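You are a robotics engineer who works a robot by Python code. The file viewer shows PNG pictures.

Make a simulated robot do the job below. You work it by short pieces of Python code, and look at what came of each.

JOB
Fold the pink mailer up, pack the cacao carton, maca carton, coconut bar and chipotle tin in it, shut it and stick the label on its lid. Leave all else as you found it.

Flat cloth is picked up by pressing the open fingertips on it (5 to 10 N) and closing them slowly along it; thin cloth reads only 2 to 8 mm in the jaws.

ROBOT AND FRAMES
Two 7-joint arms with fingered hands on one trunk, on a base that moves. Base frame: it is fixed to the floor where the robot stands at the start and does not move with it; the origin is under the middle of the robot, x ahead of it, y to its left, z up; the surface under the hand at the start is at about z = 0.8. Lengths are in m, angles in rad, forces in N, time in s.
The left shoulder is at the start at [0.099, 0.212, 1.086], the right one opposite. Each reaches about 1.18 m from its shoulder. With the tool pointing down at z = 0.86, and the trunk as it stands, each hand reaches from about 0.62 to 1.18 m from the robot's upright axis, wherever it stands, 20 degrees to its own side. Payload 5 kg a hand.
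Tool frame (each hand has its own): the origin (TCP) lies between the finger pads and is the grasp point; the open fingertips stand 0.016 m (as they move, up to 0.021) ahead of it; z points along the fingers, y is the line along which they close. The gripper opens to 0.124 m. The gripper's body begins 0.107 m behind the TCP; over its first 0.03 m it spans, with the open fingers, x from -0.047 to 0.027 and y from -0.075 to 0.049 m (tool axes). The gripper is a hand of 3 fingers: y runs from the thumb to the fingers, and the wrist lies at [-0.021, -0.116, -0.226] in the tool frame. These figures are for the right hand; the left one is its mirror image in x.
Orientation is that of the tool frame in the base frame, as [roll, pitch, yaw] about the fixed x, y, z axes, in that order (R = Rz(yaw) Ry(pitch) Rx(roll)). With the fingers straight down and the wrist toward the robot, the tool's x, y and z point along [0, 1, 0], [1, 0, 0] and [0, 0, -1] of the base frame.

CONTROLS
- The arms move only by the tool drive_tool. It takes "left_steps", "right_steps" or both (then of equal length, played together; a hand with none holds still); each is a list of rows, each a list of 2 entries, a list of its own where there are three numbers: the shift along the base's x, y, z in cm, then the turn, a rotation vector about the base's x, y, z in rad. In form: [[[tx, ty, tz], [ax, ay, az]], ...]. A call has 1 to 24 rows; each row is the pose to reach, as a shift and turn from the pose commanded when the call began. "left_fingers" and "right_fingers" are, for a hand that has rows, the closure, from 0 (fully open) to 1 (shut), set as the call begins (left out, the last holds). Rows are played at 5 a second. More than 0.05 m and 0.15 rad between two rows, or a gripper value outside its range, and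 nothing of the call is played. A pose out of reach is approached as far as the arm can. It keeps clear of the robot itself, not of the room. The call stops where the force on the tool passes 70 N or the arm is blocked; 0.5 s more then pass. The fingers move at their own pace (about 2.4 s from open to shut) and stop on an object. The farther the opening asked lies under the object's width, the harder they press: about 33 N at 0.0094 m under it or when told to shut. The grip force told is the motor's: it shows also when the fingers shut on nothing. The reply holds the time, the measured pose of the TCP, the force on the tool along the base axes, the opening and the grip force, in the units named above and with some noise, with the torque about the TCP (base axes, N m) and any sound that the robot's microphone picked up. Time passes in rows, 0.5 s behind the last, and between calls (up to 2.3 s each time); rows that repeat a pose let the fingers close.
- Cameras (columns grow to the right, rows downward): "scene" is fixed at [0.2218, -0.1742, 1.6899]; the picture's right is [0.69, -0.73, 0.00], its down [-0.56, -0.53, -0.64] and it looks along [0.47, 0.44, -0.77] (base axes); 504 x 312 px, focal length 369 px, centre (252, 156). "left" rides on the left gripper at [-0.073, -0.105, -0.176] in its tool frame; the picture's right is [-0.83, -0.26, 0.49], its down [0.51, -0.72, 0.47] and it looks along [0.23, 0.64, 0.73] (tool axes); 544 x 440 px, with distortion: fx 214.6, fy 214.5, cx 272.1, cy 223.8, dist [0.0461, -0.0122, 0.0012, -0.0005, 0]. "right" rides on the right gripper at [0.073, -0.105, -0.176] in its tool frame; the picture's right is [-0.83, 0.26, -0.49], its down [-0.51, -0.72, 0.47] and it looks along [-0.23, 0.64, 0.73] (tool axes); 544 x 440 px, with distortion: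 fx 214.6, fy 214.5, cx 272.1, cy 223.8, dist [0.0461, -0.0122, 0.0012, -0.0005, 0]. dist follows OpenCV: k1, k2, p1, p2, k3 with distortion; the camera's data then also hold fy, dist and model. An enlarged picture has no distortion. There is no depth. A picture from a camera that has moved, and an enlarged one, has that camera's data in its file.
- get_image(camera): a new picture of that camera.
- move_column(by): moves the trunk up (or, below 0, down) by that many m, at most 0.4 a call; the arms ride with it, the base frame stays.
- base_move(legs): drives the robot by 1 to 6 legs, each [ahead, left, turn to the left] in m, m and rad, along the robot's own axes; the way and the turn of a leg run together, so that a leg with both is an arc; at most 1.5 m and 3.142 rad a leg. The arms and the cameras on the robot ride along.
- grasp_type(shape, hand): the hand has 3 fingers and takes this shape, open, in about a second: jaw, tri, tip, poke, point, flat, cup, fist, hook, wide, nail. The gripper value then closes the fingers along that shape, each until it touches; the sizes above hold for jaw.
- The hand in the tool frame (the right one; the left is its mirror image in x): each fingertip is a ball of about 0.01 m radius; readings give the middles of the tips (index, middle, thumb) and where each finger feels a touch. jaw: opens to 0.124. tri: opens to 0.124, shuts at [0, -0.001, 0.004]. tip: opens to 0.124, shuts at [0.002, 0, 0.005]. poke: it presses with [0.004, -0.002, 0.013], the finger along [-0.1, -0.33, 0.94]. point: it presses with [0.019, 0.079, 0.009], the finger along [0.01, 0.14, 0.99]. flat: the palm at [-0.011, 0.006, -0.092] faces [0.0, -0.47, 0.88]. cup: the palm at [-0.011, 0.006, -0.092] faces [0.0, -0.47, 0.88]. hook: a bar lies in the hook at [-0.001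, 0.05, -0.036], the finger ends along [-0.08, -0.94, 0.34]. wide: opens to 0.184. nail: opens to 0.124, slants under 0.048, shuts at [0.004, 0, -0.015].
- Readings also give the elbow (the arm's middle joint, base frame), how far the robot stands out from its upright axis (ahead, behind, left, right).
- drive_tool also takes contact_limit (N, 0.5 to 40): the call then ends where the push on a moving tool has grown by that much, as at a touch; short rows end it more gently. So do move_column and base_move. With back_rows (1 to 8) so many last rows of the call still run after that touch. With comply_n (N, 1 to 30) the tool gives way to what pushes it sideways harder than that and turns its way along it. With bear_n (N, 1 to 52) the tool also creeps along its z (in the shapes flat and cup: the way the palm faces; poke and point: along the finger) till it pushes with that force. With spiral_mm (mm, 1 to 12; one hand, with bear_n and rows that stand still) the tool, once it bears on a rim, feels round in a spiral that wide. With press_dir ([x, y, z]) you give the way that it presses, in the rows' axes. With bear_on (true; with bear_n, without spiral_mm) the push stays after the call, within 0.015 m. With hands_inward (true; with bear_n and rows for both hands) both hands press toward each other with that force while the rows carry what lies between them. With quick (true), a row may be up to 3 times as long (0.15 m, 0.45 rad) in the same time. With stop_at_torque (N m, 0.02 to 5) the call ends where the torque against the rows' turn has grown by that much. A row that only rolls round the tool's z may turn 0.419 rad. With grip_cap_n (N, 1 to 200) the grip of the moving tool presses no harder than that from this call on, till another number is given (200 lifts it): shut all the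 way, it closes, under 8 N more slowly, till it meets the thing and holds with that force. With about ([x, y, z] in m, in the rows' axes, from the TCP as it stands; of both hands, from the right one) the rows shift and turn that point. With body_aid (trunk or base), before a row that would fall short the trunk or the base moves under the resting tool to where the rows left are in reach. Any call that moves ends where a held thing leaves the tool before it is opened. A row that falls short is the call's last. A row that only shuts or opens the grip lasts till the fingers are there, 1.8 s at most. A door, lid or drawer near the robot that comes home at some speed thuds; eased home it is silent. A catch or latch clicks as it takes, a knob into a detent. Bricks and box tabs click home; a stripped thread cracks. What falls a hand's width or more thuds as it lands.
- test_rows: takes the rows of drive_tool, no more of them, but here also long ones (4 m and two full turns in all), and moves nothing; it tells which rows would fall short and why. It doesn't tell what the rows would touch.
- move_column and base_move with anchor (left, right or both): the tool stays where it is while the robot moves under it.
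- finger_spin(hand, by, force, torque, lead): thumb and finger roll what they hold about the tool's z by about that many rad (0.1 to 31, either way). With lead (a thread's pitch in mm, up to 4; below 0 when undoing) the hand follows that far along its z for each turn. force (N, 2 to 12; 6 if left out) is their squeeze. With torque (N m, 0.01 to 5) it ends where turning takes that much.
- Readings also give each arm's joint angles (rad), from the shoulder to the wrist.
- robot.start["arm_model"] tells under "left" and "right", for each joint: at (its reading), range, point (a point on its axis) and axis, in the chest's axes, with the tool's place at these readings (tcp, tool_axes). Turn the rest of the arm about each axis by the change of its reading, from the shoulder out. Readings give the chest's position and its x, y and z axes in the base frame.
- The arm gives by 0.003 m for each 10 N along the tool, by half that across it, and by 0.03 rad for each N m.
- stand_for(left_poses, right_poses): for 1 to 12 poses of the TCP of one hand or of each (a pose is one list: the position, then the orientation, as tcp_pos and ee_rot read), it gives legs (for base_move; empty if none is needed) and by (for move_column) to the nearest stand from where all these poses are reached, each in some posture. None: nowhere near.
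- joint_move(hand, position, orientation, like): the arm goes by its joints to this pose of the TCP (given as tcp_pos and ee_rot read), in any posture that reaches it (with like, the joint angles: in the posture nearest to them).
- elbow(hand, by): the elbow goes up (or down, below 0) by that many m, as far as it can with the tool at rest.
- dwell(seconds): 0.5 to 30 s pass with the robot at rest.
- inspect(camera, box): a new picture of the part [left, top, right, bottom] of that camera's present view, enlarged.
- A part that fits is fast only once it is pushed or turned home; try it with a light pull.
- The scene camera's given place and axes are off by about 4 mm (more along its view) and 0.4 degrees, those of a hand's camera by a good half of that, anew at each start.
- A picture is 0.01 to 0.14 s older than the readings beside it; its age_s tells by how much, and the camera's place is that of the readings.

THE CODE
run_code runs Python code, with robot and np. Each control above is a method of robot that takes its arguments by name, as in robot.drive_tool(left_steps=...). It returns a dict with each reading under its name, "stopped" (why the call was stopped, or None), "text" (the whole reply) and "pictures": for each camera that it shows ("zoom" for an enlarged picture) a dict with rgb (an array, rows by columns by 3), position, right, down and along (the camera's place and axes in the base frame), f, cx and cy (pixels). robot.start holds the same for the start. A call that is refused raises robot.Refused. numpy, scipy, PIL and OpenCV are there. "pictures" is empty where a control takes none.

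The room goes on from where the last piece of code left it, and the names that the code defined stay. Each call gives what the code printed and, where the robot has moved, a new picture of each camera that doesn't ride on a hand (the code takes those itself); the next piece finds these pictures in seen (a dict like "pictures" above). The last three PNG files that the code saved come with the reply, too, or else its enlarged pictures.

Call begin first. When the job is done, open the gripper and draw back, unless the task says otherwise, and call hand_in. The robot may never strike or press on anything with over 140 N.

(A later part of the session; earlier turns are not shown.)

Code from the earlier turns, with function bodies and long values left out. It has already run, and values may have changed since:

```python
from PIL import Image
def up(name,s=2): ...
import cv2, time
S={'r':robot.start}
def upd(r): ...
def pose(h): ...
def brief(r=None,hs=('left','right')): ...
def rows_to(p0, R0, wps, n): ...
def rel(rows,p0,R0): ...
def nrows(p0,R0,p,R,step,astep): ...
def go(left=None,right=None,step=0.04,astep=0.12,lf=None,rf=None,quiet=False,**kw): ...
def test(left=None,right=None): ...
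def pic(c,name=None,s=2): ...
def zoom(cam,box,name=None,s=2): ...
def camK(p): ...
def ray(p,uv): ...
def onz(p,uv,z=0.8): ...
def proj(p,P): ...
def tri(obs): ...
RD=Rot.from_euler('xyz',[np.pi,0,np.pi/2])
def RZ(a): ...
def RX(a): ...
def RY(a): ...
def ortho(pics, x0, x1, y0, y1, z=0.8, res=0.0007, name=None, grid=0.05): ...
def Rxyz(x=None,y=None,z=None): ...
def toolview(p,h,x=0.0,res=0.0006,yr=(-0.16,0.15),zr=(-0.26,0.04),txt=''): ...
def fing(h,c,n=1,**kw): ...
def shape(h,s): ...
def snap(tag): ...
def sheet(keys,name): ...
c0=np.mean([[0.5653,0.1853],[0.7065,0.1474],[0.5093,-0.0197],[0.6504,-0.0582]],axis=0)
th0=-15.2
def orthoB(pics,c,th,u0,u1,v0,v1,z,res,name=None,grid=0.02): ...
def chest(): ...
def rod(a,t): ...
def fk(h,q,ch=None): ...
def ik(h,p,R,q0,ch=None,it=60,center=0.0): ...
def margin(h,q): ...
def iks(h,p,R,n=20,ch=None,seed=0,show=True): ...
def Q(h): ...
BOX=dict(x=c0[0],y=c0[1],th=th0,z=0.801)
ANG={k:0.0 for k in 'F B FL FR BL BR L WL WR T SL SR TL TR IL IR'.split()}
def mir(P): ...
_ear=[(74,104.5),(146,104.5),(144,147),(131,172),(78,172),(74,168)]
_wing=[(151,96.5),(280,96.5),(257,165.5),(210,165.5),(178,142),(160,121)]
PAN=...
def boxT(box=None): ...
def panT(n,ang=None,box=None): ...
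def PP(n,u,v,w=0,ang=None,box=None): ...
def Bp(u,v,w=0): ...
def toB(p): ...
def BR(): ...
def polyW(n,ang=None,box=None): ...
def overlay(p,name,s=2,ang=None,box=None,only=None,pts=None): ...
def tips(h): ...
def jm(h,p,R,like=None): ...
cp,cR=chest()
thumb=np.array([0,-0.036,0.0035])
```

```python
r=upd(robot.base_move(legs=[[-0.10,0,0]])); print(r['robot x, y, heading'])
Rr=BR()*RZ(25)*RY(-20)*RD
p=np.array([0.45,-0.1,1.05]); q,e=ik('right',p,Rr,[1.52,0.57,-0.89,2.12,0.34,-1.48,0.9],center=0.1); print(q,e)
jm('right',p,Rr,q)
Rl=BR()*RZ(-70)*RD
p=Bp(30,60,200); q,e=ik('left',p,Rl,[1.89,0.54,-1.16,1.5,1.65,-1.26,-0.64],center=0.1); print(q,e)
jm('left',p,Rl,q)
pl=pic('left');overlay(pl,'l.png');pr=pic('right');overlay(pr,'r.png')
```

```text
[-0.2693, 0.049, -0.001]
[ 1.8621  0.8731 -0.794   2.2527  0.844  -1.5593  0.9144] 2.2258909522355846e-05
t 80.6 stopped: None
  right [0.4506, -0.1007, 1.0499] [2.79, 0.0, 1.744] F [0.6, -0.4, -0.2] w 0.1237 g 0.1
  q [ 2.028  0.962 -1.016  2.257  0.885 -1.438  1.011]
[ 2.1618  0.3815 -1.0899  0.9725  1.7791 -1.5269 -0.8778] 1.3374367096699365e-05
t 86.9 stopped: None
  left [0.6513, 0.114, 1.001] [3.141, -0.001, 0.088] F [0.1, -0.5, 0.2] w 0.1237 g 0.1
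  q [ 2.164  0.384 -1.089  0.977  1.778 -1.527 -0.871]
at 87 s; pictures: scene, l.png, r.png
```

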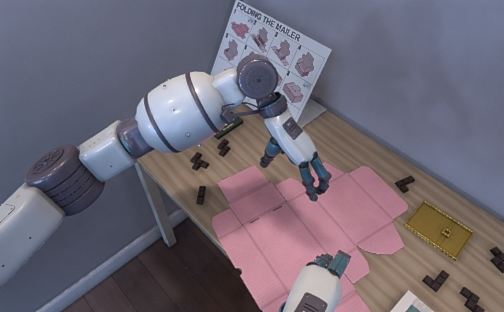

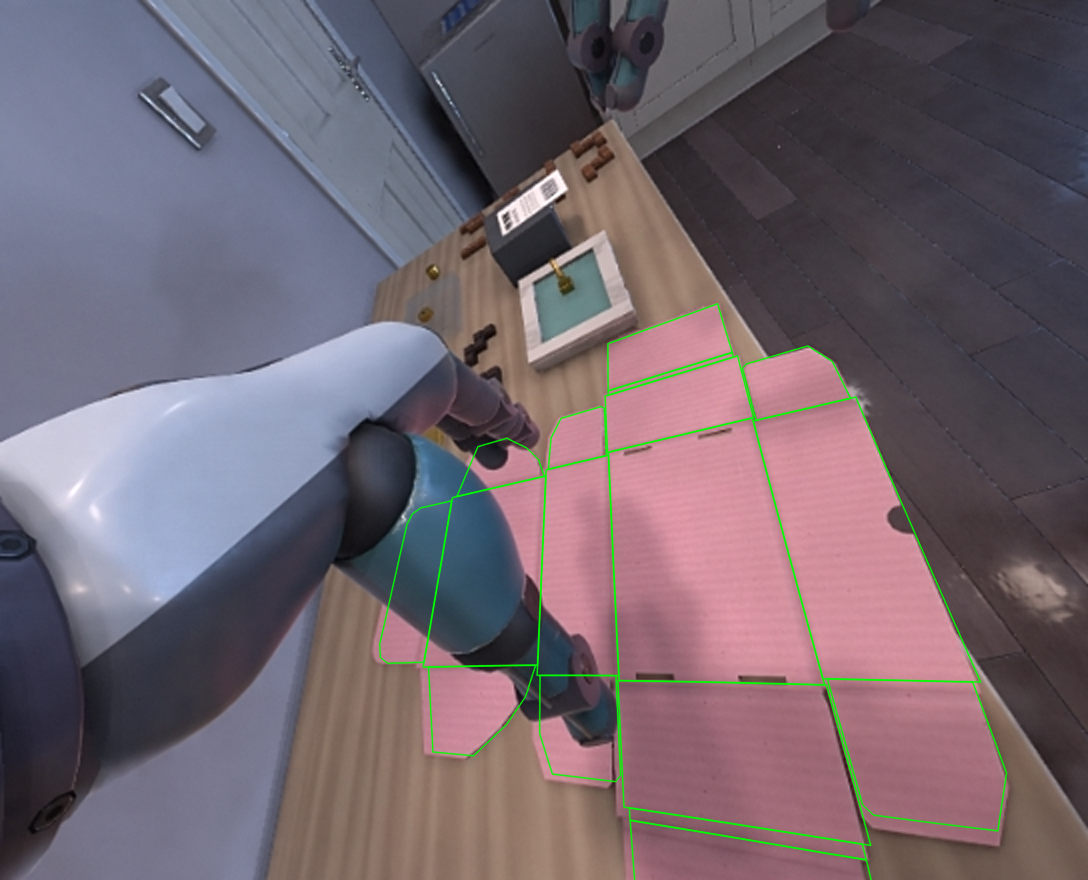

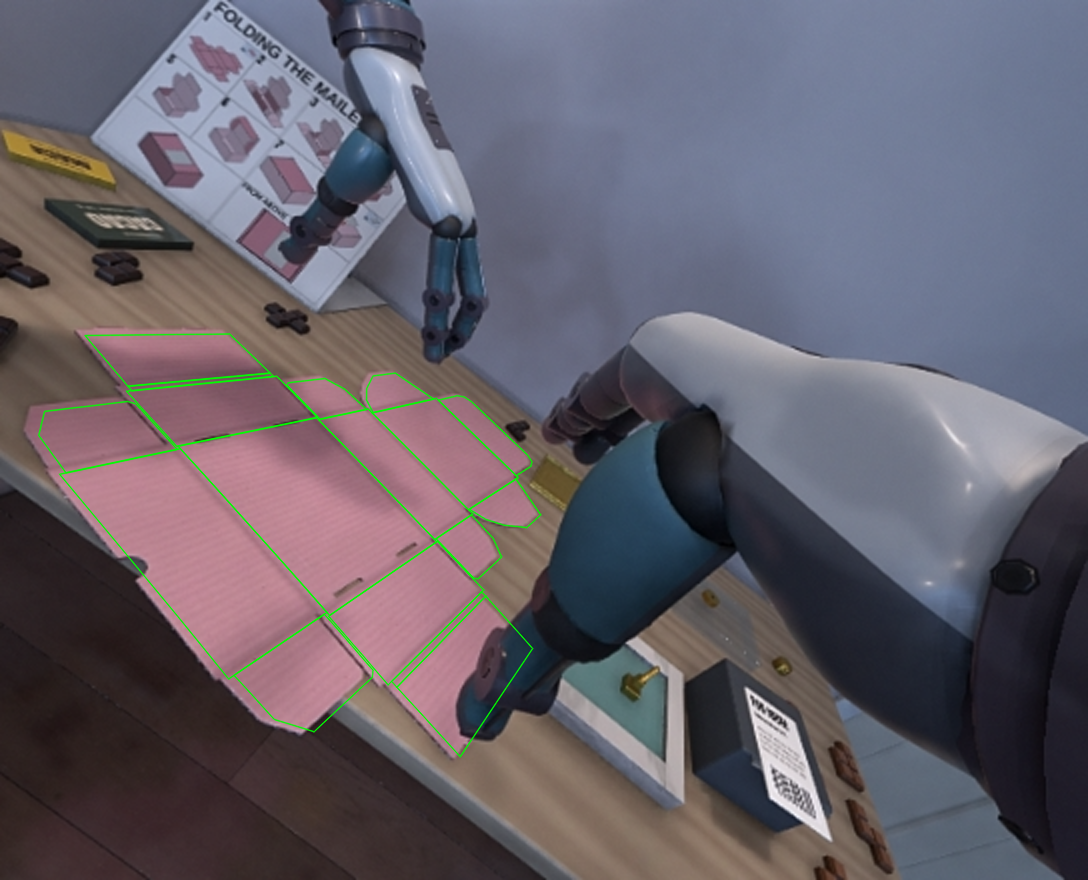

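```python
Rl=BR()*RZ(-80)*RD
go(left=(Bp(35,0,40),Rl),lf=0.2)
p,_=pose('left')
r=go(left=(p-[0,0,0.035],Rl),step=0.003,contact_limit=3)
print(tips('left')); print(r['text'])
```

```text
t 88.4 stopped: None
  left [0.6437, 0.0532, 0.84] [-3.138, 0.004, -0.096] F [-0.1, 0.3, -0.2] w 0.0979 g 0.1
   * left joints allow a turn about the tool's z of: [0.698, -3.84]
t 90.9 stopped: stopped in row 10 (left hand): the force on the tool changed by as much as was asked; the commanded pose now lies on the row's line, as far along as the tool got
  left [0.6423, 0.0529, 0.8188] [3.137, -0.005, -0.094] F [-0.3, 0.1, 0.7] w 0.0986 g 0.0
   * left_touch: [-, [0.0098, 0.0603, 0.0169], -]
   * left joints allow a turn about the tool's z of: [0.698, -3.84]
   * stopped in row 10 (left hand): the force on the tool changed by as much as was asked; the commanded pose now lies on the row's line, as far along as the tool got
[[ 0.6285 -0.0057  0.814 ]
 [ 0.6519 -0.0086  0.8141]
 [ 0.6481  0.1129  0.815 ]]
time_s: 90.9
left_tcp_pos: [0.6423, 0.0529, 0.8188]
left_ee_rot: [3.137, -0.005, -0.094]
left_wrist_force: [-0.3, 0.1, 0.7]
left_wrist_torque: [-0.06, 0.0, 0.02]
left_grip_width: 0.0986
left_grasp_force: 0.0
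left_shape: jaw
left_fingertips: [[-0.0083, 0.0596, 0.005], [0.0153, 0.0603, 0.0051], [0.0001, -0.0603, 0.0035]]
left_touch: [-, [0.0098, 0.0603, 0.0169], -]
left_joint angles: [1.976, 0.311, -1.145, 0.96, 1.758, -1.415, -1.096]
left_elbow: [0.2841, 0.3799, 0.9899]
right_tcp_pos: [0.4505, -0.1011, 1.0503]
right_ee_rot: [2.79, 0.002, 1.744]
right_wrist_force: [0.4, -0.1, -0.6]
right_wrist_torque: [-0.01, -0.02, 0.0]
right_grip_width: 0.1237
right_grasp_force: 0.0
right_shape: jaw
right_fingertips: [[0.0087, 0.0712, 0.0035], [-0.0153, 0.0708, 0.0043], [0.0002, -0.0727, 0.0019]]
right_joint angles: [2.047, 0.965, -1.026, 2.255, 0.894, -1.436, 1.012]
right_elbow: [0.126, -0.5344, 1.0552]
left joints allow a turn about the tool's z of: [0.698, -3.84]
trunk travel left (down, up): [-0.27, 0.293]
robot x, y, heading: [-0.2695, 0.049, -0.001]
stands out: [1.001, 0.298, 0.422, 0.676]
chest position: [-0.1849, 0.0492, 1.0927]
chest axes: [[0.8051, 0.0001, -0.5931], [-0.0001, 1.0, 0.0], [0.5931, 0.0001, 0.8051]]
stopped in row 10 (left hand): the force on the tool changed by as much as was asked; the commanded pose now lies on the row's line, as far along as the tool got
at 91 s; pictures: scene
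```

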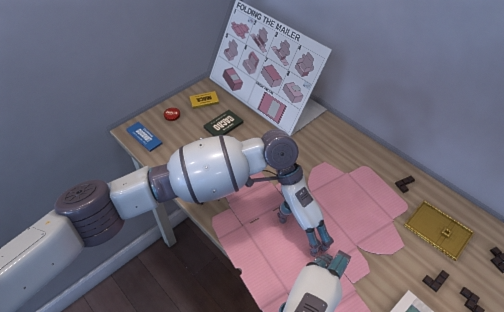

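```python
Z0=[[0,0,0],[0,0,0]]
def bear(h,n,rows=4,**kw):
    r=upd(robot.drive_tool(**{h+'_steps':[Z0]*rows},bear_n=n,bear_on=True,**kw)); brief(r,[h]); return r
bear('left',8); print(tips('left'))
def at(pt,R,off): return (np.array(pt)-R.apply(off),R)
thumb=np.array([0,-0.036,0.0035])
R1=BR()*RZ(20)*RY(-50)*RD
test(right=[at(Bp(-200,-80,60),R1,thumb),at(Bp(-180,-80,-18),R1,thumb),at(Bp(-140,-80,-18),R1,thumb)])
go(right=[at(Bp(-200,-80,60),R1,thumb),at(Bp(-180,-80,-16),R1,thumb)],rf=0.55)
print([toB(t) for t in tips('right')],Q('right'))
pl=pic('left');overlay(pl,'l.png');pr=pic('right');overlay(pr,'r.png')
```

```text
t 92.0 stopped: None
  left [0.6424, 0.0532, 0.8184] [3.128, -0.01, -0.094] F [-0.5, 0.2, 9.2] w 0.0986 g 0.1
   * left_mean force: [-0.52, -0.25, 5.52]
   * left_still pressing with: 8
   * left_touch: [-, [0.0098, 0.0603, 0.0155], [-0.0054, -0.0687, 0.0135]]
   * right_mean force: [0.26, -0.34, 0.09]
   * left joints allow a turn about the tool's z of: [0.698, -3.84]
[[ 0.6286 -0.0054  0.8141]
 [ 0.6529 -0.0076  0.8146]
 [ 0.6482  0.1132  0.8141]]
every row is in reach
right fingertips at the last pose, as now bent (base frame): [[0.521, 0.038, 0.864], [0.524, 0.014, 0.864], [0.428, 0.021, 0.756]]
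t 94.7 stopped: None
  right [0.4341, 0.0369, 0.8145] [2.273, 0.002, 1.65] F [-0.8, 0.2, -0.3] w 0.0554 g 0.1
   * left_still pressing with: 8
   * left_touch: [-, [0.0108, 0.0606, 0.0169], [-0.005, -0.0686, 0.0135]]
   * right joints allow a turn about the tool's z of: [2.094, -2.094]
[array([-136.4165,  -54.274 ,   39.57  ]), array([-129.6189,  -75.6359,   38.3405]), array([-181.6471,  -79.3388,  -18.8799])] [ 1.597  0.707 -1.48   2.295 -0.485 -1.471  1.496]
at 95 s; pictures: scene, l.png, r.png
```

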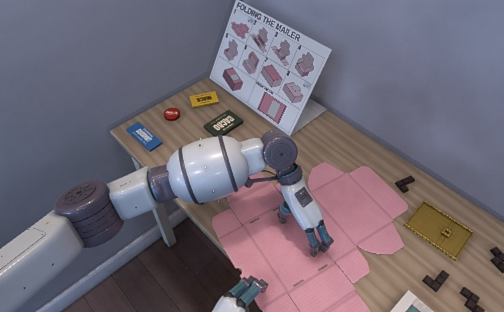

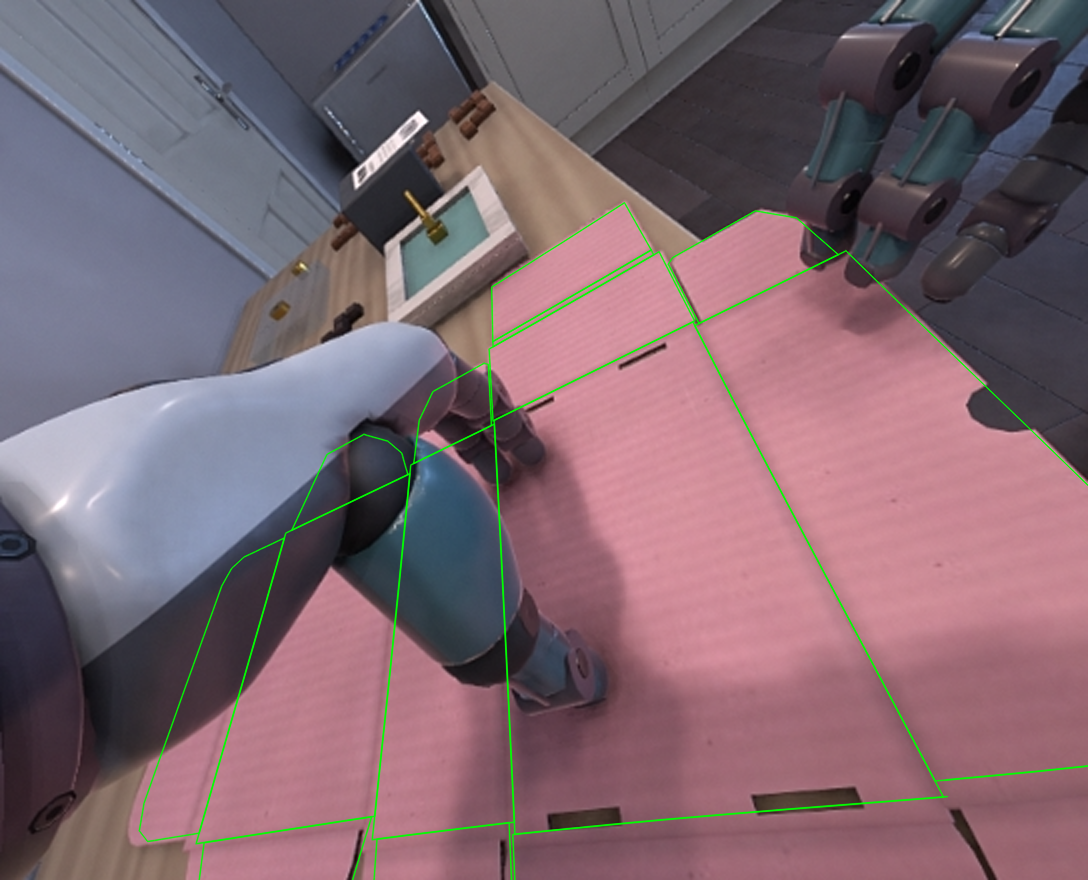

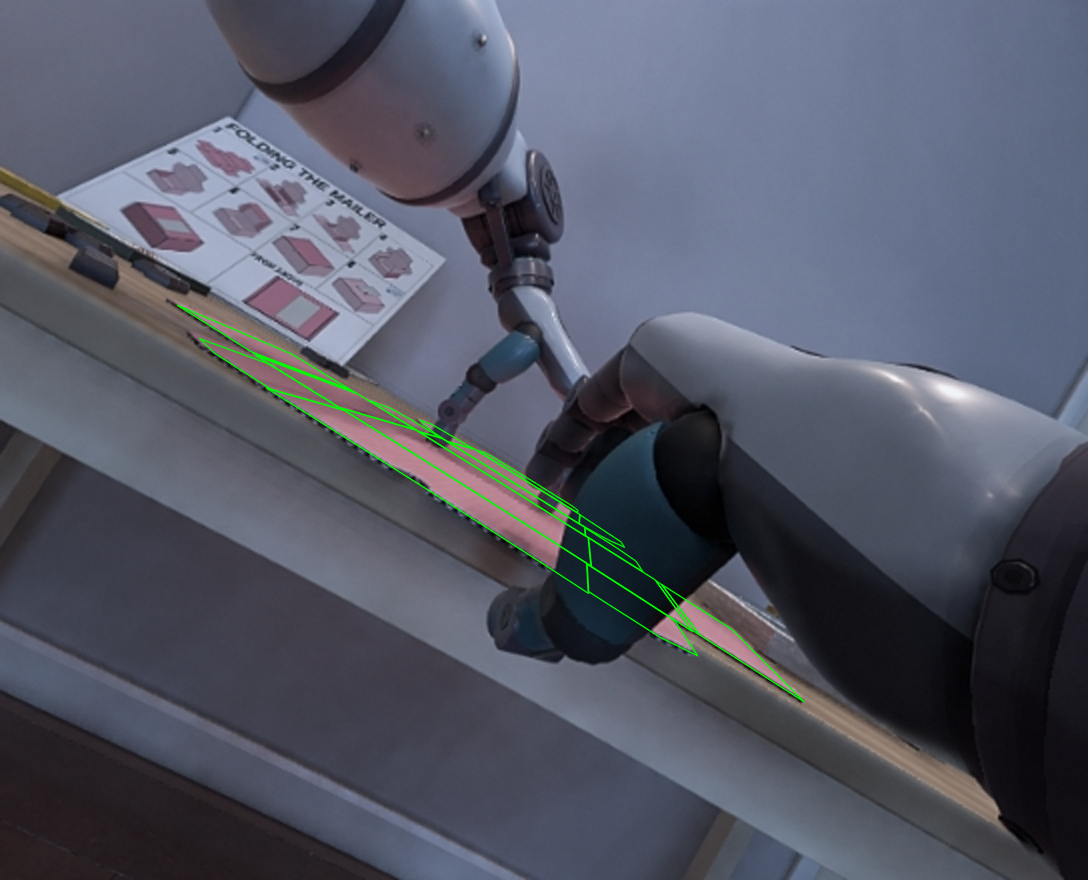

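```python
thumb=np.array(S['r']['right_fingertips'][2])
r=go(right=at(Bp(-143,-80,-15),R1,thumb),step=0.008,contact_limit=3)
def arcF(phi,rho,v=-80,off=11):
    a=np.radians(phi); return Bp(-71.5-rho*np.cos(a)-off*np.sin(a),v,rho*np.sin(a)-off*np.cos(a))
wp=[at(arcF(f,rho),R1,thumb) for f,rho in ((0,71),(10,69),(20,64),(30,60),(40,58),(50,58),(60,58))]
r=go(right=wp,step=0.006,contact_limit=8)
print([toB(t) for t in tips('right')])
a=dict(ANG,F=60)
pl=pic('left');overlay(pl,'l.png',ang=a);pr=pic('right');overlay(pr,'r.png',ang=a)
```

```text
t 96.8 stopped: None
  right [0.4719, 0.0245, 0.8198] [2.266, -0.003, 1.649] F [0.4, 0.5, -0.6] w 0.0554 g 0.1
   * left_still pressing with: 8
   * left_touch: [[-0.0137, 0.0604, 0.0156], [0.0097, 0.059, 0.0158], [-0.0045, -0.066, 0.0144]]
   * right_touch: [-, -, [-0.0007, -0.0341, -0.0123]]
   * right joints allow a turn about the tool's z of: [2.269, -2.094]
t 100.2 stopped: None
  right [0.5021, 0.0175, 0.878] [2.275, 0.001, 1.66] F [-5.4, -0.4, -2.5] w 0.0564 g 0.0
   * left_still pressing with: 8
   * left_touch: [[-0.013, 0.0646, 0.0151], -, [-0.0024, -0.0662, 0.0134]]
   * right_touch: [-, -, [-0.0023, -0.0323, 0.0035]]
   * right joints allow a turn about the tool's z of: [2.094, -1.92]
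[array([-65.8236, -54.9312, 103.0206]), array([-58.8156, -76.2238, 101.7704]), array([-111.2781,  -80.6689,   43.5675])]
at 100 s; pictures: scene, l.png, r.png
```

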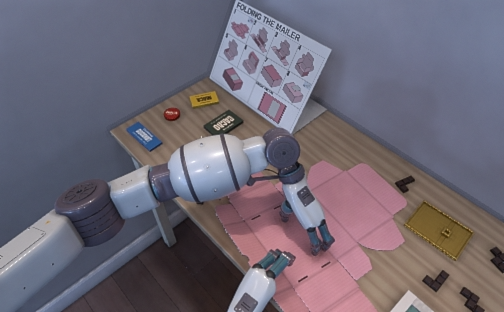

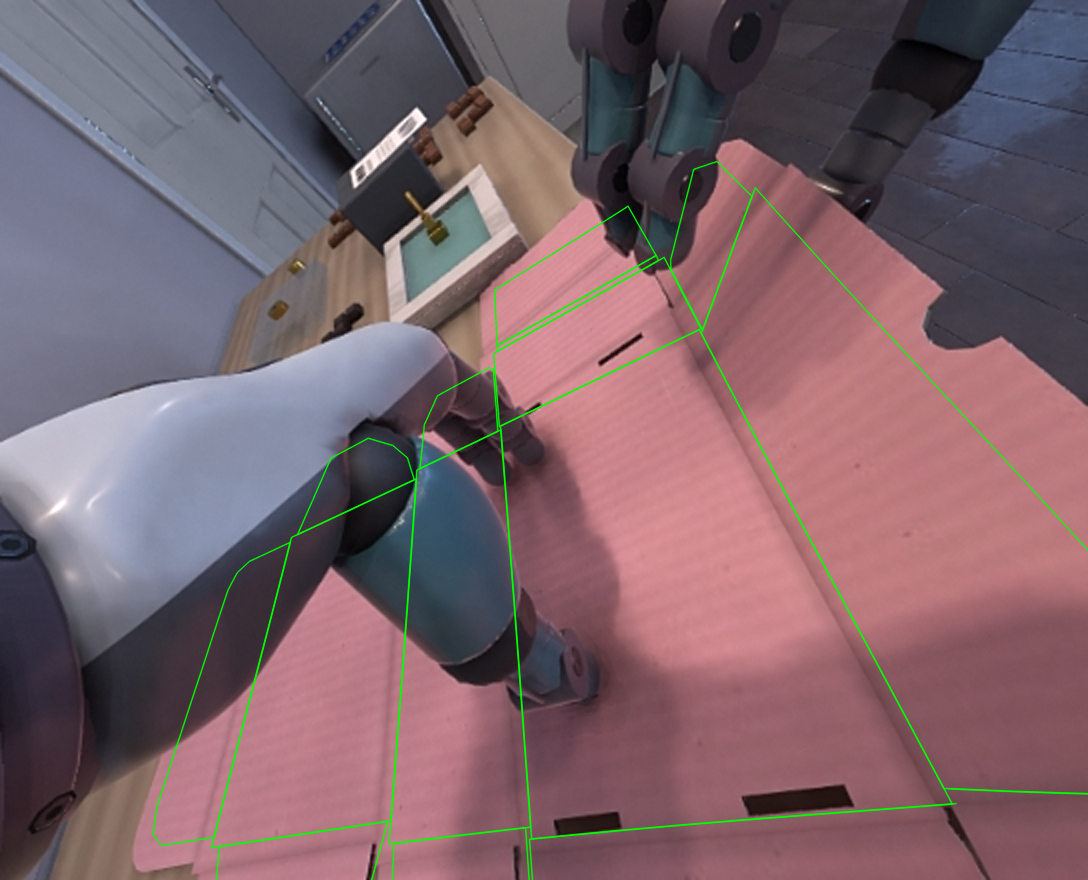

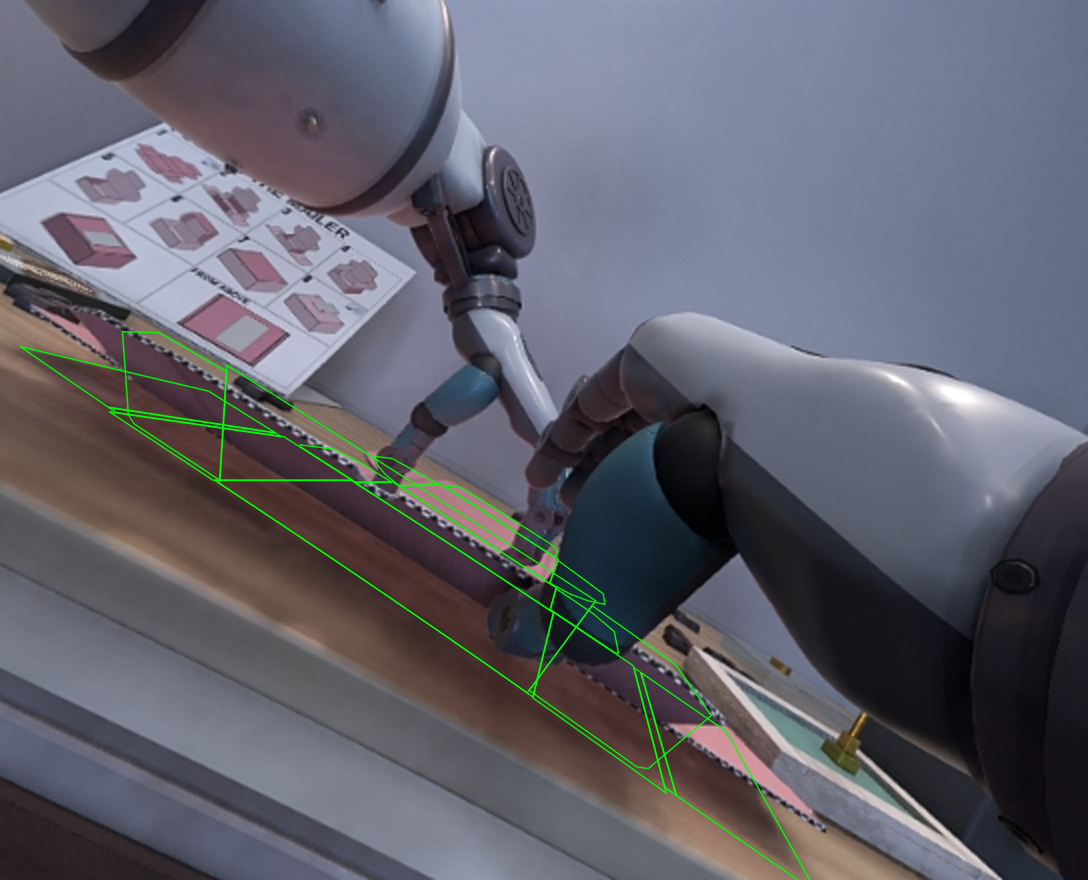

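```python
wp=[at(arcF(f,rho),R1,thumb) for f,rho in ((50,58),(40,58),(30,60),(20,64),(10,69),(0,72))]
for w in wp:
    r=go(right=w,step=0.006,quiet=True); r=upd(robot.dwell(seconds=0.5))
    print(toB(tips('right')[2]),r.get('right_mean force'),r.get('right_touch'),r.get('left_mean force'))
go(right=at(Bp(-190,-80,-5),R1,thumb),step=0.02)
pl=pic('left');overlay(pl,'l.png');pr=pic('right');overlay(pr,'r.png')
```

```text
[-115.0076  -78.6532   37.084 ] [-1.28, -0.26, -2.29] [None, None, [-0.001, -0.0283, 0.0008]] [1.26, -1.62, 7.37]
[-123.4033  -79.9877   28.4106] [-0.34, 0.65, -2.44] [None, None, [-0.0013, -0.0327, -0.0069]] [1.05, -1.57, 6.98]
[-129.0917  -81.1405   19.8791] [0.38, 0.26, -2.11] [None, None, [-0.0009, -0.0335, -0.0115]] [0.87, -1.19, 7.56]
[-134.4362  -79.1692   14.0773] [0.01, -0.05, -1.79] [None, None, [-0.001, -0.0328, -0.0092]] [0.4, -0.29, 7.78]
[-140.313   -78.7186   -0.0195] [0.11, 0.18, -0.57] [None, None, [-0.0011, -0.032, -0.0056]] [-0.55, 0.05, 7.85]
[-143.4855  -78.7515   -9.6605] [-0.19, -0.17, -0.11] None [-0.77, 0.4, 7.63]
t 110.2 stopped: None
  right [0.4246, 0.0386, 0.8262] [2.269, 0.005, 1.65] F [-0.5, -0.1, 0.2] w 0.0551 g 0.3
   * left_still pressing with: 8
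   * left_touch: [-, [0.0094, 0.0599, 0.0155], [-0.0047, -0.0681, 0.0142]]
   * right joints allow a turn about the tool's z of: [2.094, -2.094]
at 110 s; pictures: scene, l.png, r.png
```

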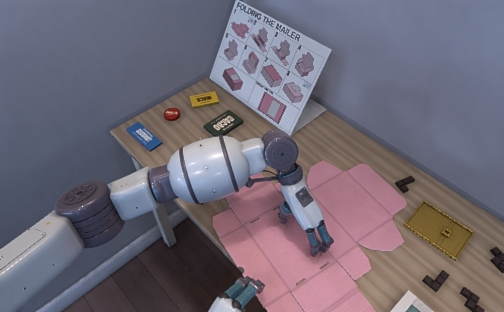

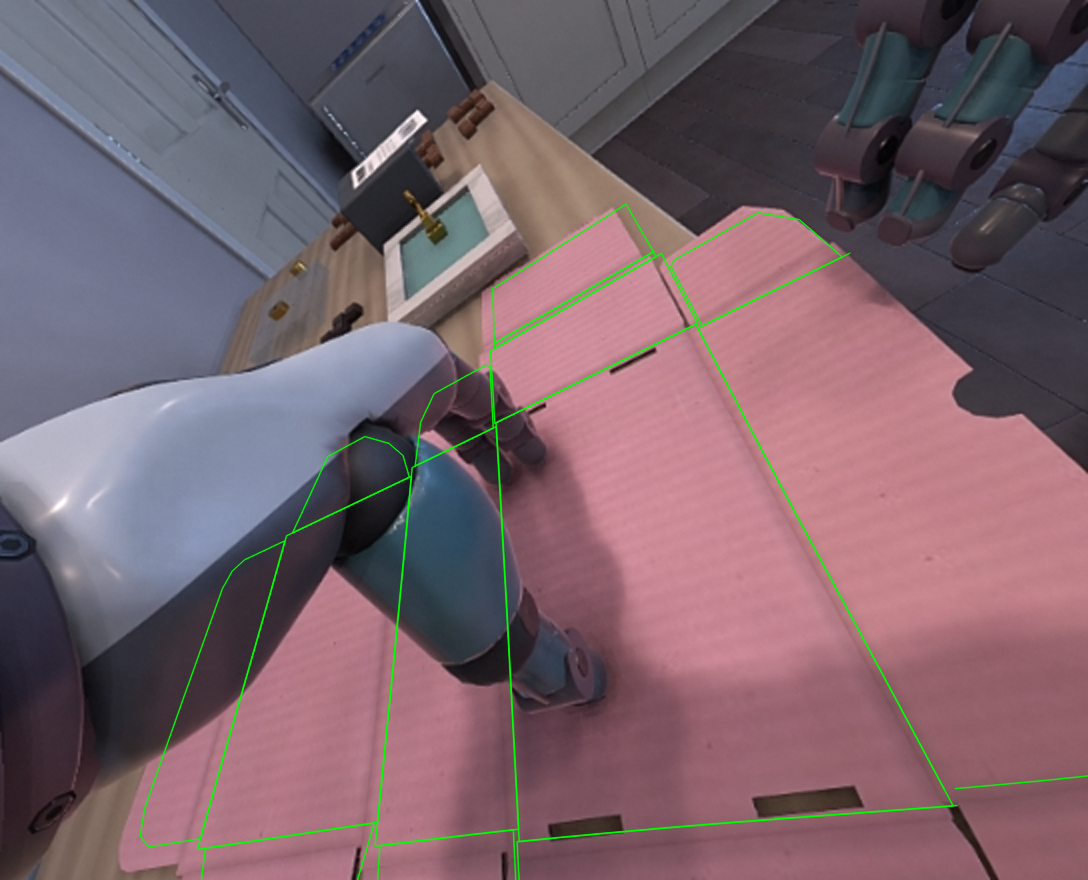

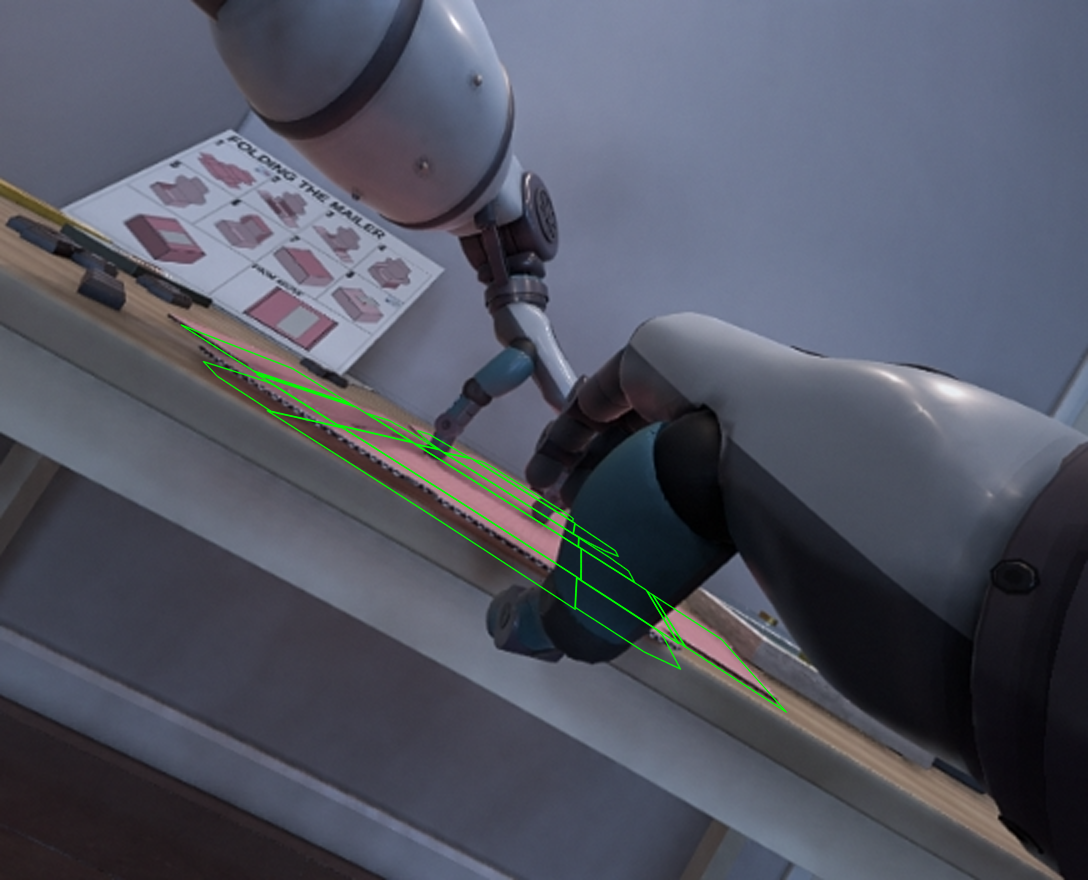

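```python
from scipy.optimize import least_squares
from scipy.ndimage import map_coordinates, gaussian_filter
SC={'s':1.0}
def pink(p):
    if '_pk' not in p:
        f=gaussian_filter(p['rgb'].astype(np.float32),(0.6,0.6,0)); R,G,B=f[...,0],f[...,1],f[...,2]
        p['_pk']=(np.minimum(R-G,(B-G)*1.5+0.12*G))/(G+25)
    return p['_pk']
def allT(ang,box):
    T={}
    for n,(par,hp,od,poly) in PAN.items():
        if par is None:
            T[n]=boxT(box).copy(); T[n][:3,:3]*=box.get('s',1.0); continue
        ax=np.array([od[1],-od[0],0.]); R=rod(ax,np.radians(ang[n])); h=np.array([hp[0],hp[1],0])/1000
        M=np.eye(4);M[:3,:3]=R;M[:3,3]=h-R@h; T[n]=T[par]@M
    return T
PANP={n:np.array(PAN[n][3],float)/1000 for n in PAN}
def inpoly(P,xy,m=0.0):
    a=P;b=np.roll(P,-1,0);e=b-a;e=e/np.linalg.norm(e,axis=1,keepdims=True)
    sg=np.sign(np.sum(a[:,0]*b[:,1]-a[:,1]*b[:,0]))
    cr=sg*(e[None,:,0]*(xy[:,None,1]-a[None,:,1])-e[None,:,1]*(xy[:,None,0]-a[None,:,0]))
    return (cr>-m).all(1)
def hits(T,c,V,m=0.001):
    best=np.full(len(V),np.inf)
    for n in PAN:
        Ti=np.linalg.inv(T[n]); o=Ti[:3,:3]@c+Ti[:3,3]; d=V@Ti[:3,:3].T
        t=-o[2]/np.where(np.abs(d[:,2])<1e-9,1e-9,d[:,2]); xy=o[:2]+d[:,:2]*t[:,None]
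        ok=(t>0)&inpoly(PANP[n],xy,m); best=np.where(ok&(t<best),t,best)
    return best
SAMP=[]
for n in PAN:
    P=PANP[n]
    for a,b in zip(P,np.roll(P,-1,0)):
        L=np.linalg.norm(b-a); k=max(1,int(L/0.007))
        for f in (np.arange(k)+0.5)/k: SAMP.append((n,a+(b-a)*f,(b-a)/L))
SN=np.array([s[0] for s in SAMP]); SP=np.array([np.r_[s[1],0,1] for s in SAMP]); SE=np.array([np.r_[s[2],0,0] for s in SAMP])
def sampW(T,idx=None,A=SP):
    out=np.zeros((len(A),3))
    for n in PAN:
        m=SN==n; out[m]=(A[m]@T[n].T)[:,:3]
    return out if idx is None else out[idx]
def projf(p,P):
    K,d,M,c=camK(p); X=(P-c)@M.T; xn=X[:,0]/X[:,2]; yn=X[:,1]/X[:,2]; r2=xn**2+yn**2
    k=1+d[0]*r2+d[1]*r2**2
    xd=xn*k+2*d[2]*xn*yn+d[3]*(r2+2*xn**2); yd=yn*k+d[2]*(r2+2*yn**2)+2*d[3]*xn*yn
    uv=np.c_[K[0,0]*xd+K[0,2],K[1,1]*yd+K[1,2]]; uv[(X[:,2]<0.02)|(r2>3)]=-999
    return uv
def match(p,T,rng_m,thr=0.13):
    W=sampW(T); E=sampW(T,A=SE); uv=projf(p,W); t=projf(p,W+E*0.001)-uv
    H,Wd=p['rgb'].shape[:2]
    idx=np.where((uv[:,0]>3)&(uv[:,0]<Wd-4)&(uv[:,1]>3)&(uv[:,1]<H-4)&(np.linalg.norm(t,axis=1)>1e-3))[0]
    if len(idx)==0: return idx,np.zeros((0,2)),np.zeros((0,2)),np.zeros(0)
    uv=uv[idx];t=t[idx];t/=np.linalg.norm(t,axis=1,keepdims=True);nn=np.c_[-t[:,1],t[:,0]]
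    c=np.array(p['position']); dist=np.linalg.norm(W[idx]-c,axis=1); ppm=p['f']/dist
    o=(ppm*0.004)[:,None]
    hp=np.isfinite(hits(T,c,ray(p,uv+nn*o)[1])); hm=np.isfinite(hits(T,c,ray(p,uv-nn*o)[1]))
    ok=hp^hm; nn[hp]*=-1   # nn points outward
    idx,uv,nn,ppm=idx[ok],uv[ok],nn[ok],ppm[ok]
    s=np.linspace(-1,1,41); off=(rng_m*ppm+1.5)[:,None]*s[None]
    X=uv[:,None,0]+nn[:,None,0]*off; Y=uv[:,None,1]+nn[:,None,1]*off
    v=map_coordinates(pink(p),[Y,X],order=1,mode='nearest')-thr
    I=[];U=[];N=[];Wt=[]
    for i in range(len(idx)):
        k=np.where((v[i,:-1]>0)&(v[i,1:]<=0))[0]
        if len(k)==0: continue
        k=k[np.argmin(np.abs(k-19.5))]
        if v[i,:k+1].max()<0.05: continue
        d=off[i,k]+(off[i,k+1]-off[i,k])*v[i,k]/(v[i,k]-v[i,k+1])
        I.append(idx[i]);U.append(uv[i]+nn[i]*d);N.append(nn[i]);Wt.append(1/ppm[i]*1000)
    return np.array(I,int),np.array(U).reshape(-1,2),np.array(N).reshape(-1,2),np.array(Wt)
def fit(pics,free,rngs=(0.012,0.008,0.005,0.003),pts=(),commit=True,ang=None,box=None):
    ang=dict(ang or ANG); box=dict(box or BOX)
    for k in ('pitch','roll'): box.setdefault(k,0.0)
    box.setdefault('s',1.0)
    sc=np.array([0.001 if k in 'xyz' else 0.005 if k=='s' else 1.0 for k in free])
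    def setv(x):
        a=dict(ang);b=dict(box)
        for k,d in zip(free,x*sc):
            if k in a: a[k]+=d
            else: b[k]+=d
        return a,b
    x=np.zeros(len(free)); ms=[]
    for rg in ([None] if pts else [])+list(rngs):
        T=allT(*setv(x)); ms=[match(p,T,rg) for p in pics] if rg else []
        def res(x):
            T=allT(*setv(x)); W=sampW(T); out=[x*0.02]
            for p,(I,U,N,Wt) in zip(pics,ms):
                if len(I): out.append(np.sum((projf(p,W[I])-U)*N,1)*Wt*p.get('_w',1))
            for p,n,uv,px in pts:
                w=(T[n]@np.array([uv[0]/1000,uv[1]/1000,0,1]))[:3]
                out.append((projf(p,w[None])[0]-(np.array(px)/2-0.25))*np.linalg.norm(w-p['position'])/p['f']*1000)
            return np.concatenate(out)
        sol=least_squares(res,x,loss='cauchy' if rg else 'soft_l1',f_scale=rg*250 if rg else 3,diff_step=None); x=sol.x
    a,b=setv(x)
    J=sol.jac; sd=np.sqrt(np.diag(np.linalg.pinv(J.T@J)))*sc
    print('fit n',[len(m[0]) for m in ms],'med %.2f mm'%np.median(np.abs(sol.fun[len(x):])),' '.join('%s=%.*f(%.*f)'%(k,4 if k in 'xyzs' else 1,(a[k] if k in a else b[k]),4 if k in 'xyzs' else 1,s_) for k,s_ in zip(free,sd)))
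    if commit: ANG.update(a); BOX.update(b)
    return a,b
go(left=(Bp(20,120,120),Rl),right=at(Bp(-160,-130,200),BR()*RZ(20)*RY(-20)*RD,thumb))
pl=pic('left');pr=pic('right');psc=zoom('scene',[200,150,420,312])
ANG['F']=8
for P_ in (pl,pr,psc): fit([P_],['x','y','th','s','F'],commit=False)
fit([pl,pr],['x','y','th','s','F'],commit=False)
Image.fromarray(np.clip(pink(pl)*600,0,255).astype(np.uint8)).save('pk.png')
overlay(pl,'l.png');overlay(pr,'r.png')
```

```text
t 111.1 stopped: stopped in row 3 (left hand): the held thing left the tool; the commanded pose is now the measured one
  left [0.6487, 0.073, 0.8302] [3.138, -0.002, -0.091] F [1.3, -0.4, 0.2] w 0.0996 g 0.0
  right [0.4353, 0.0265, 0.8597] [2.361, 0.002, 1.652] F [-0.2, 0.1, -0.4] w 0.0549 g 0.1
   * left joints allow a turn about the tool's z of: [0.698, -3.84]
   * right joints allow a turn about the tool's z of: [1.92, -1.92]
   * stopped in row 3 (left hand): the held thing left the tool; the commanded pose is now the measured one
fit n [109] med 0.72 mm x=0.6153(0.0004) y=0.0637(0.0004) th=-14.3(0.1) s=1.0313(0.0011) F=9.6(0.7)
fit n [206] med 0.54 mm x=0.6108(0.0006) y=0.0694(0.0005) th=-13.8(0.1) s=1.0116(0.0020) F=7.2(0.2)
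fit n [186] med 0.36 mm x=0.6117(0.0002) y=0.0640(0.0002) th=-13.6(0.0) s=1.0027(0.0007) F=5.3(0.9)
fit n [109, 181] med 1.28 mm x=0.6140(0.0003) y=0.0645(0.0004) th=-14.0(0.1) s=1.0320(0.0013) F=6.6(0.1)
at 111 s; pictures: scene, pk.png, l.png, r.png
```

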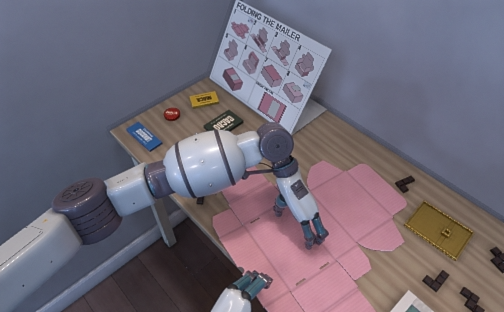

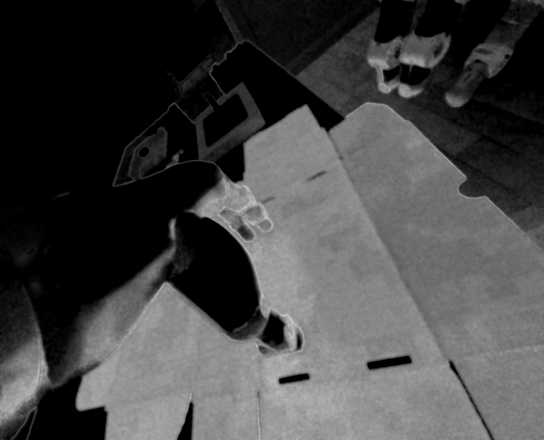

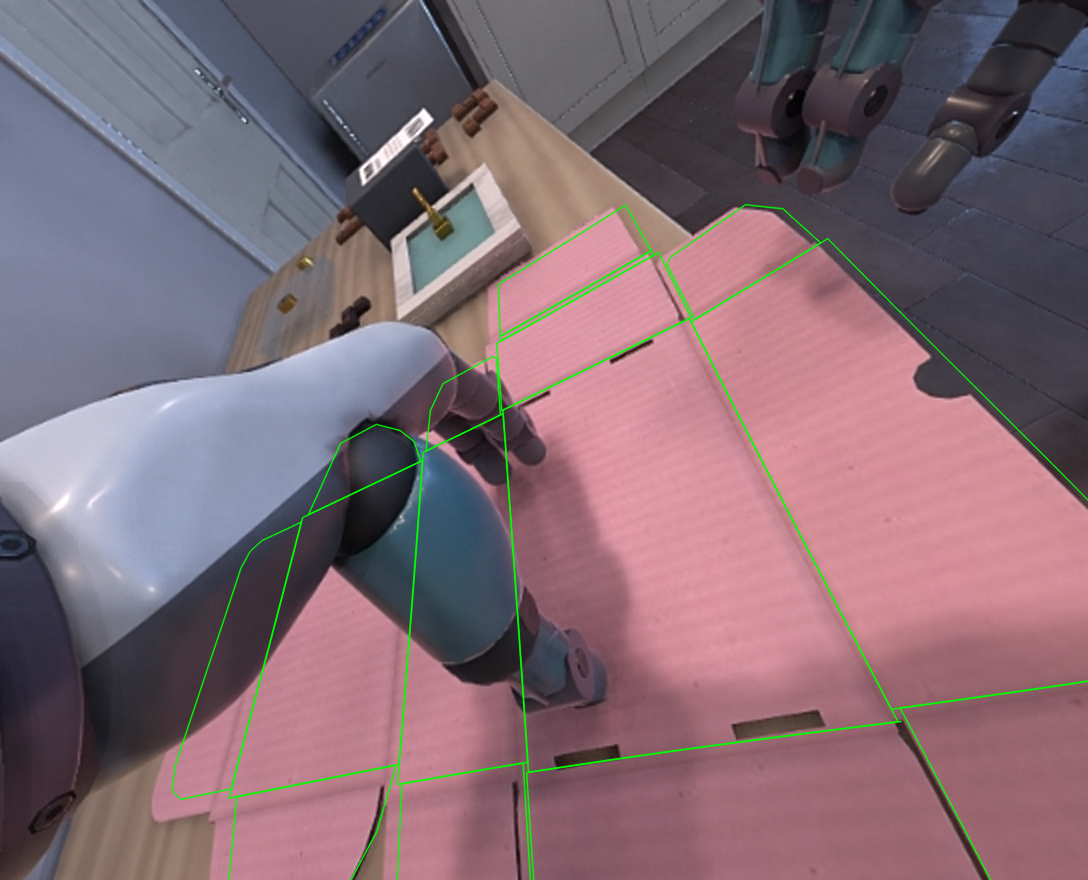

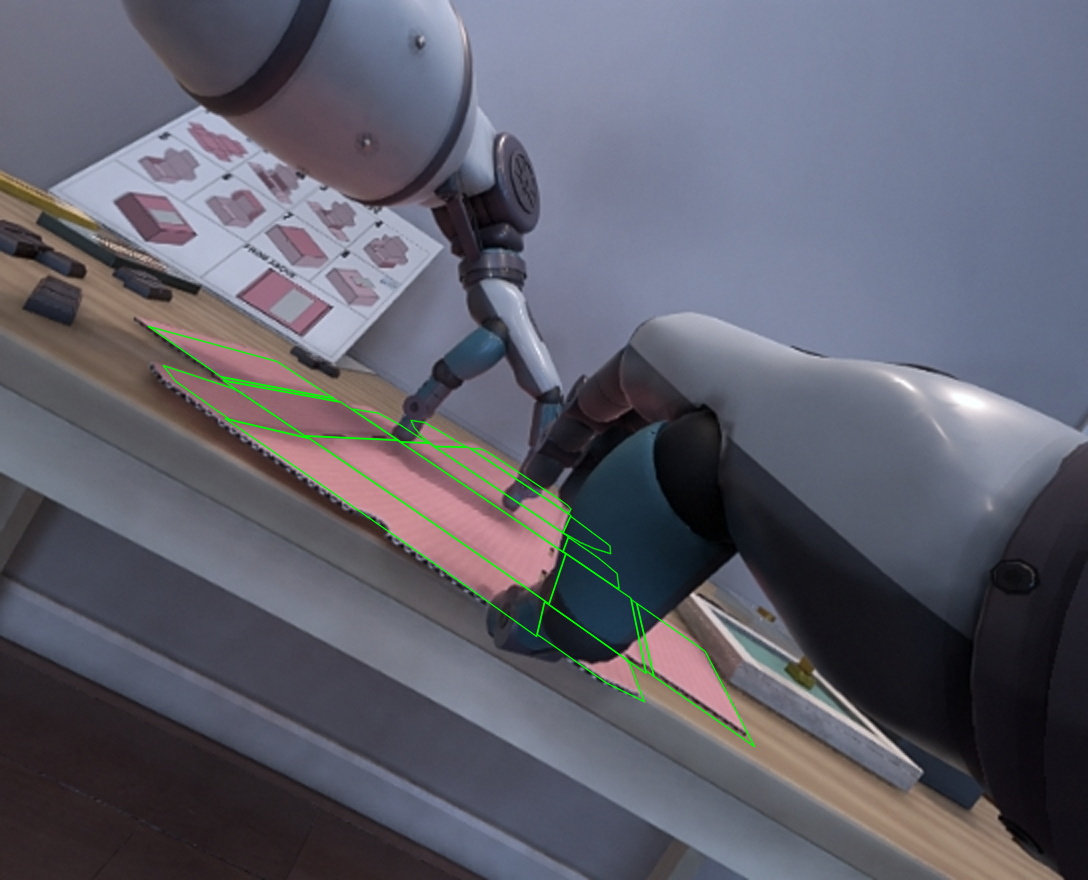

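```python
_go=go
def gof(*a,**k):
    r=_go(*a,**k)
    if r['stopped'] and 'left the tool' in r['stopped']:
        a2={h:(k[h][-1] if isinstance(k[h],list) else k[h]) for h in ('left','right') if k.get(h) is not None}
        k2=dict(k);k2.update(a2); r=_go(*a,**k2)
    return r
def match(p,T,rng_m,thr=0.2):
    W=sampW(T); E=sampW(T,A=SE); uv=projf(p,W); t=projf(p,W+E*0.001)-uv
    H,Wd=p['rgb'].shape[:2]
    idx=np.where((uv[:,0]>3)&(uv[:,0]<Wd-4)&(uv[:,1]>3)&(uv[:,1]<H-4)&(np.linalg.norm(t,axis=1)>1e-3))[0]
    if len(idx)==0: return idx,np.zeros((0,2)),np.zeros((0,2)),np.zeros(0)
    uv=uv[idx];t=t[idx];t/=np.linalg.norm(t,axis=1,keepdims=True);nn=np.c_[-t[:,1],t[:,0]]
    c=np.array(p['position']); dist=np.linalg.norm(W[idx]-c,axis=1); ppm=p['f']/dist
    o=(ppm*0.004)[:,None]
    hp=np.isfinite(hits(T,c,ray(p,uv+nn*o)[1])); hm=np.isfinite(hits(T,c,ray(p,uv-nn*o)[1]))
    ok=hp^hm; nn[hp]*=-1
    idx,uv,nn,ppm=idx[ok],uv[ok],nn[ok],ppm[ok]
    s=np.linspace(-1,1,41); off=(rng_m*ppm+1.5)[:,None]*s[None]
    def sm(img,o): return map_coordinates(img,[uv[:,None,1]+nn[:,None,1]*o,uv[:,None,0]+nn[:,None,0]*o],order=1,mode='nearest')
    if '_R' not in p: p['_R']=gaussian_filter(p['rgb'][...,0].astype(np.float32)-p['rgb'][...,1],0.6)
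    vi=sm(pink(p),off-2.5); vo=sm(pink(p),off+2.5); g=sm(p['_R'],off-0.8)-sm(p['_R'],off+0.8)
    sc=np.where((vi>thr)&(vi-vo>0.08),g,0)*(1-0.4*np.abs(s))[None]
    k=sc.argmax(1); good=(sc.max(1)>3)&(k>0)&(k<40); r_=np.arange(len(k))
    d=off[r_,k]
    return idx[good],(uv+nn*d[:,None])[good],nn[good],(1000/ppm)[good]
gof(left=(Bp(20,150,150),Rl),right=at(Bp(-160,-130,200),BR()*RZ(20)*RY(-20)*RD,thumb))
BOX.update(x=0.6117,y=0.064,th=-13.6,z=0.802); ANG['F']=7
pl=pic('left');pr=pic('right');psc=zoom('scene',[200,150,420,312])
for P_ in (pl,pr,psc): fit([P_],['x','y','th','s'],commit=False)
a,b=fit([pl,pr],['x','y','th','s','F','z'],commit=False)
overlay(pl,'l.png',ang=a,box=b);overlay(pr,'r.png',ang=a,box=b)
```

```text
t 112.6 stopped: None
  left [0.6639, 0.2056, 0.9533] [3.135, -0.003, -0.09] F [0.0, -0.5, -0.3] w 0.1 g 0.0
  right [0.4502, -0.0142, 1.0181] [2.787, 0.002, 1.652] F [-0.6, -0.6, 0.2] w 0.0551 g 0.0
   * left joints allow a turn about the tool's z of: [0.524, -3.84]
   * right joints allow a turn about the tool's z of: [1.571, -4.189]
fit n [88] med 0.04 mm x=0.6135(0.0003) y=0.0655(0.0003) th=-14.5(0.1) s=1.0109(0.0008)
fit n [237] med 0.06 mm x=0.6120(0.0001) y=0.0703(0.0001) th=-13.9(0.0) s=1.0118(0.0005)
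fit n [201] med 0.03 mm x=0.6119(0.0001) y=0.0646(0.0002) th=-13.7(0.0) s=1.0022(0.0005)
fit n [87, 232] med 0.40 mm x=0.6107(0.0004) y=0.0696(0.0001) th=-13.9(0.0) s=1.0071(0.0014) F=6.1(0.3) z=0.8042(0.0004)
at 113 s; pictures: scene, l.png, r.png
```

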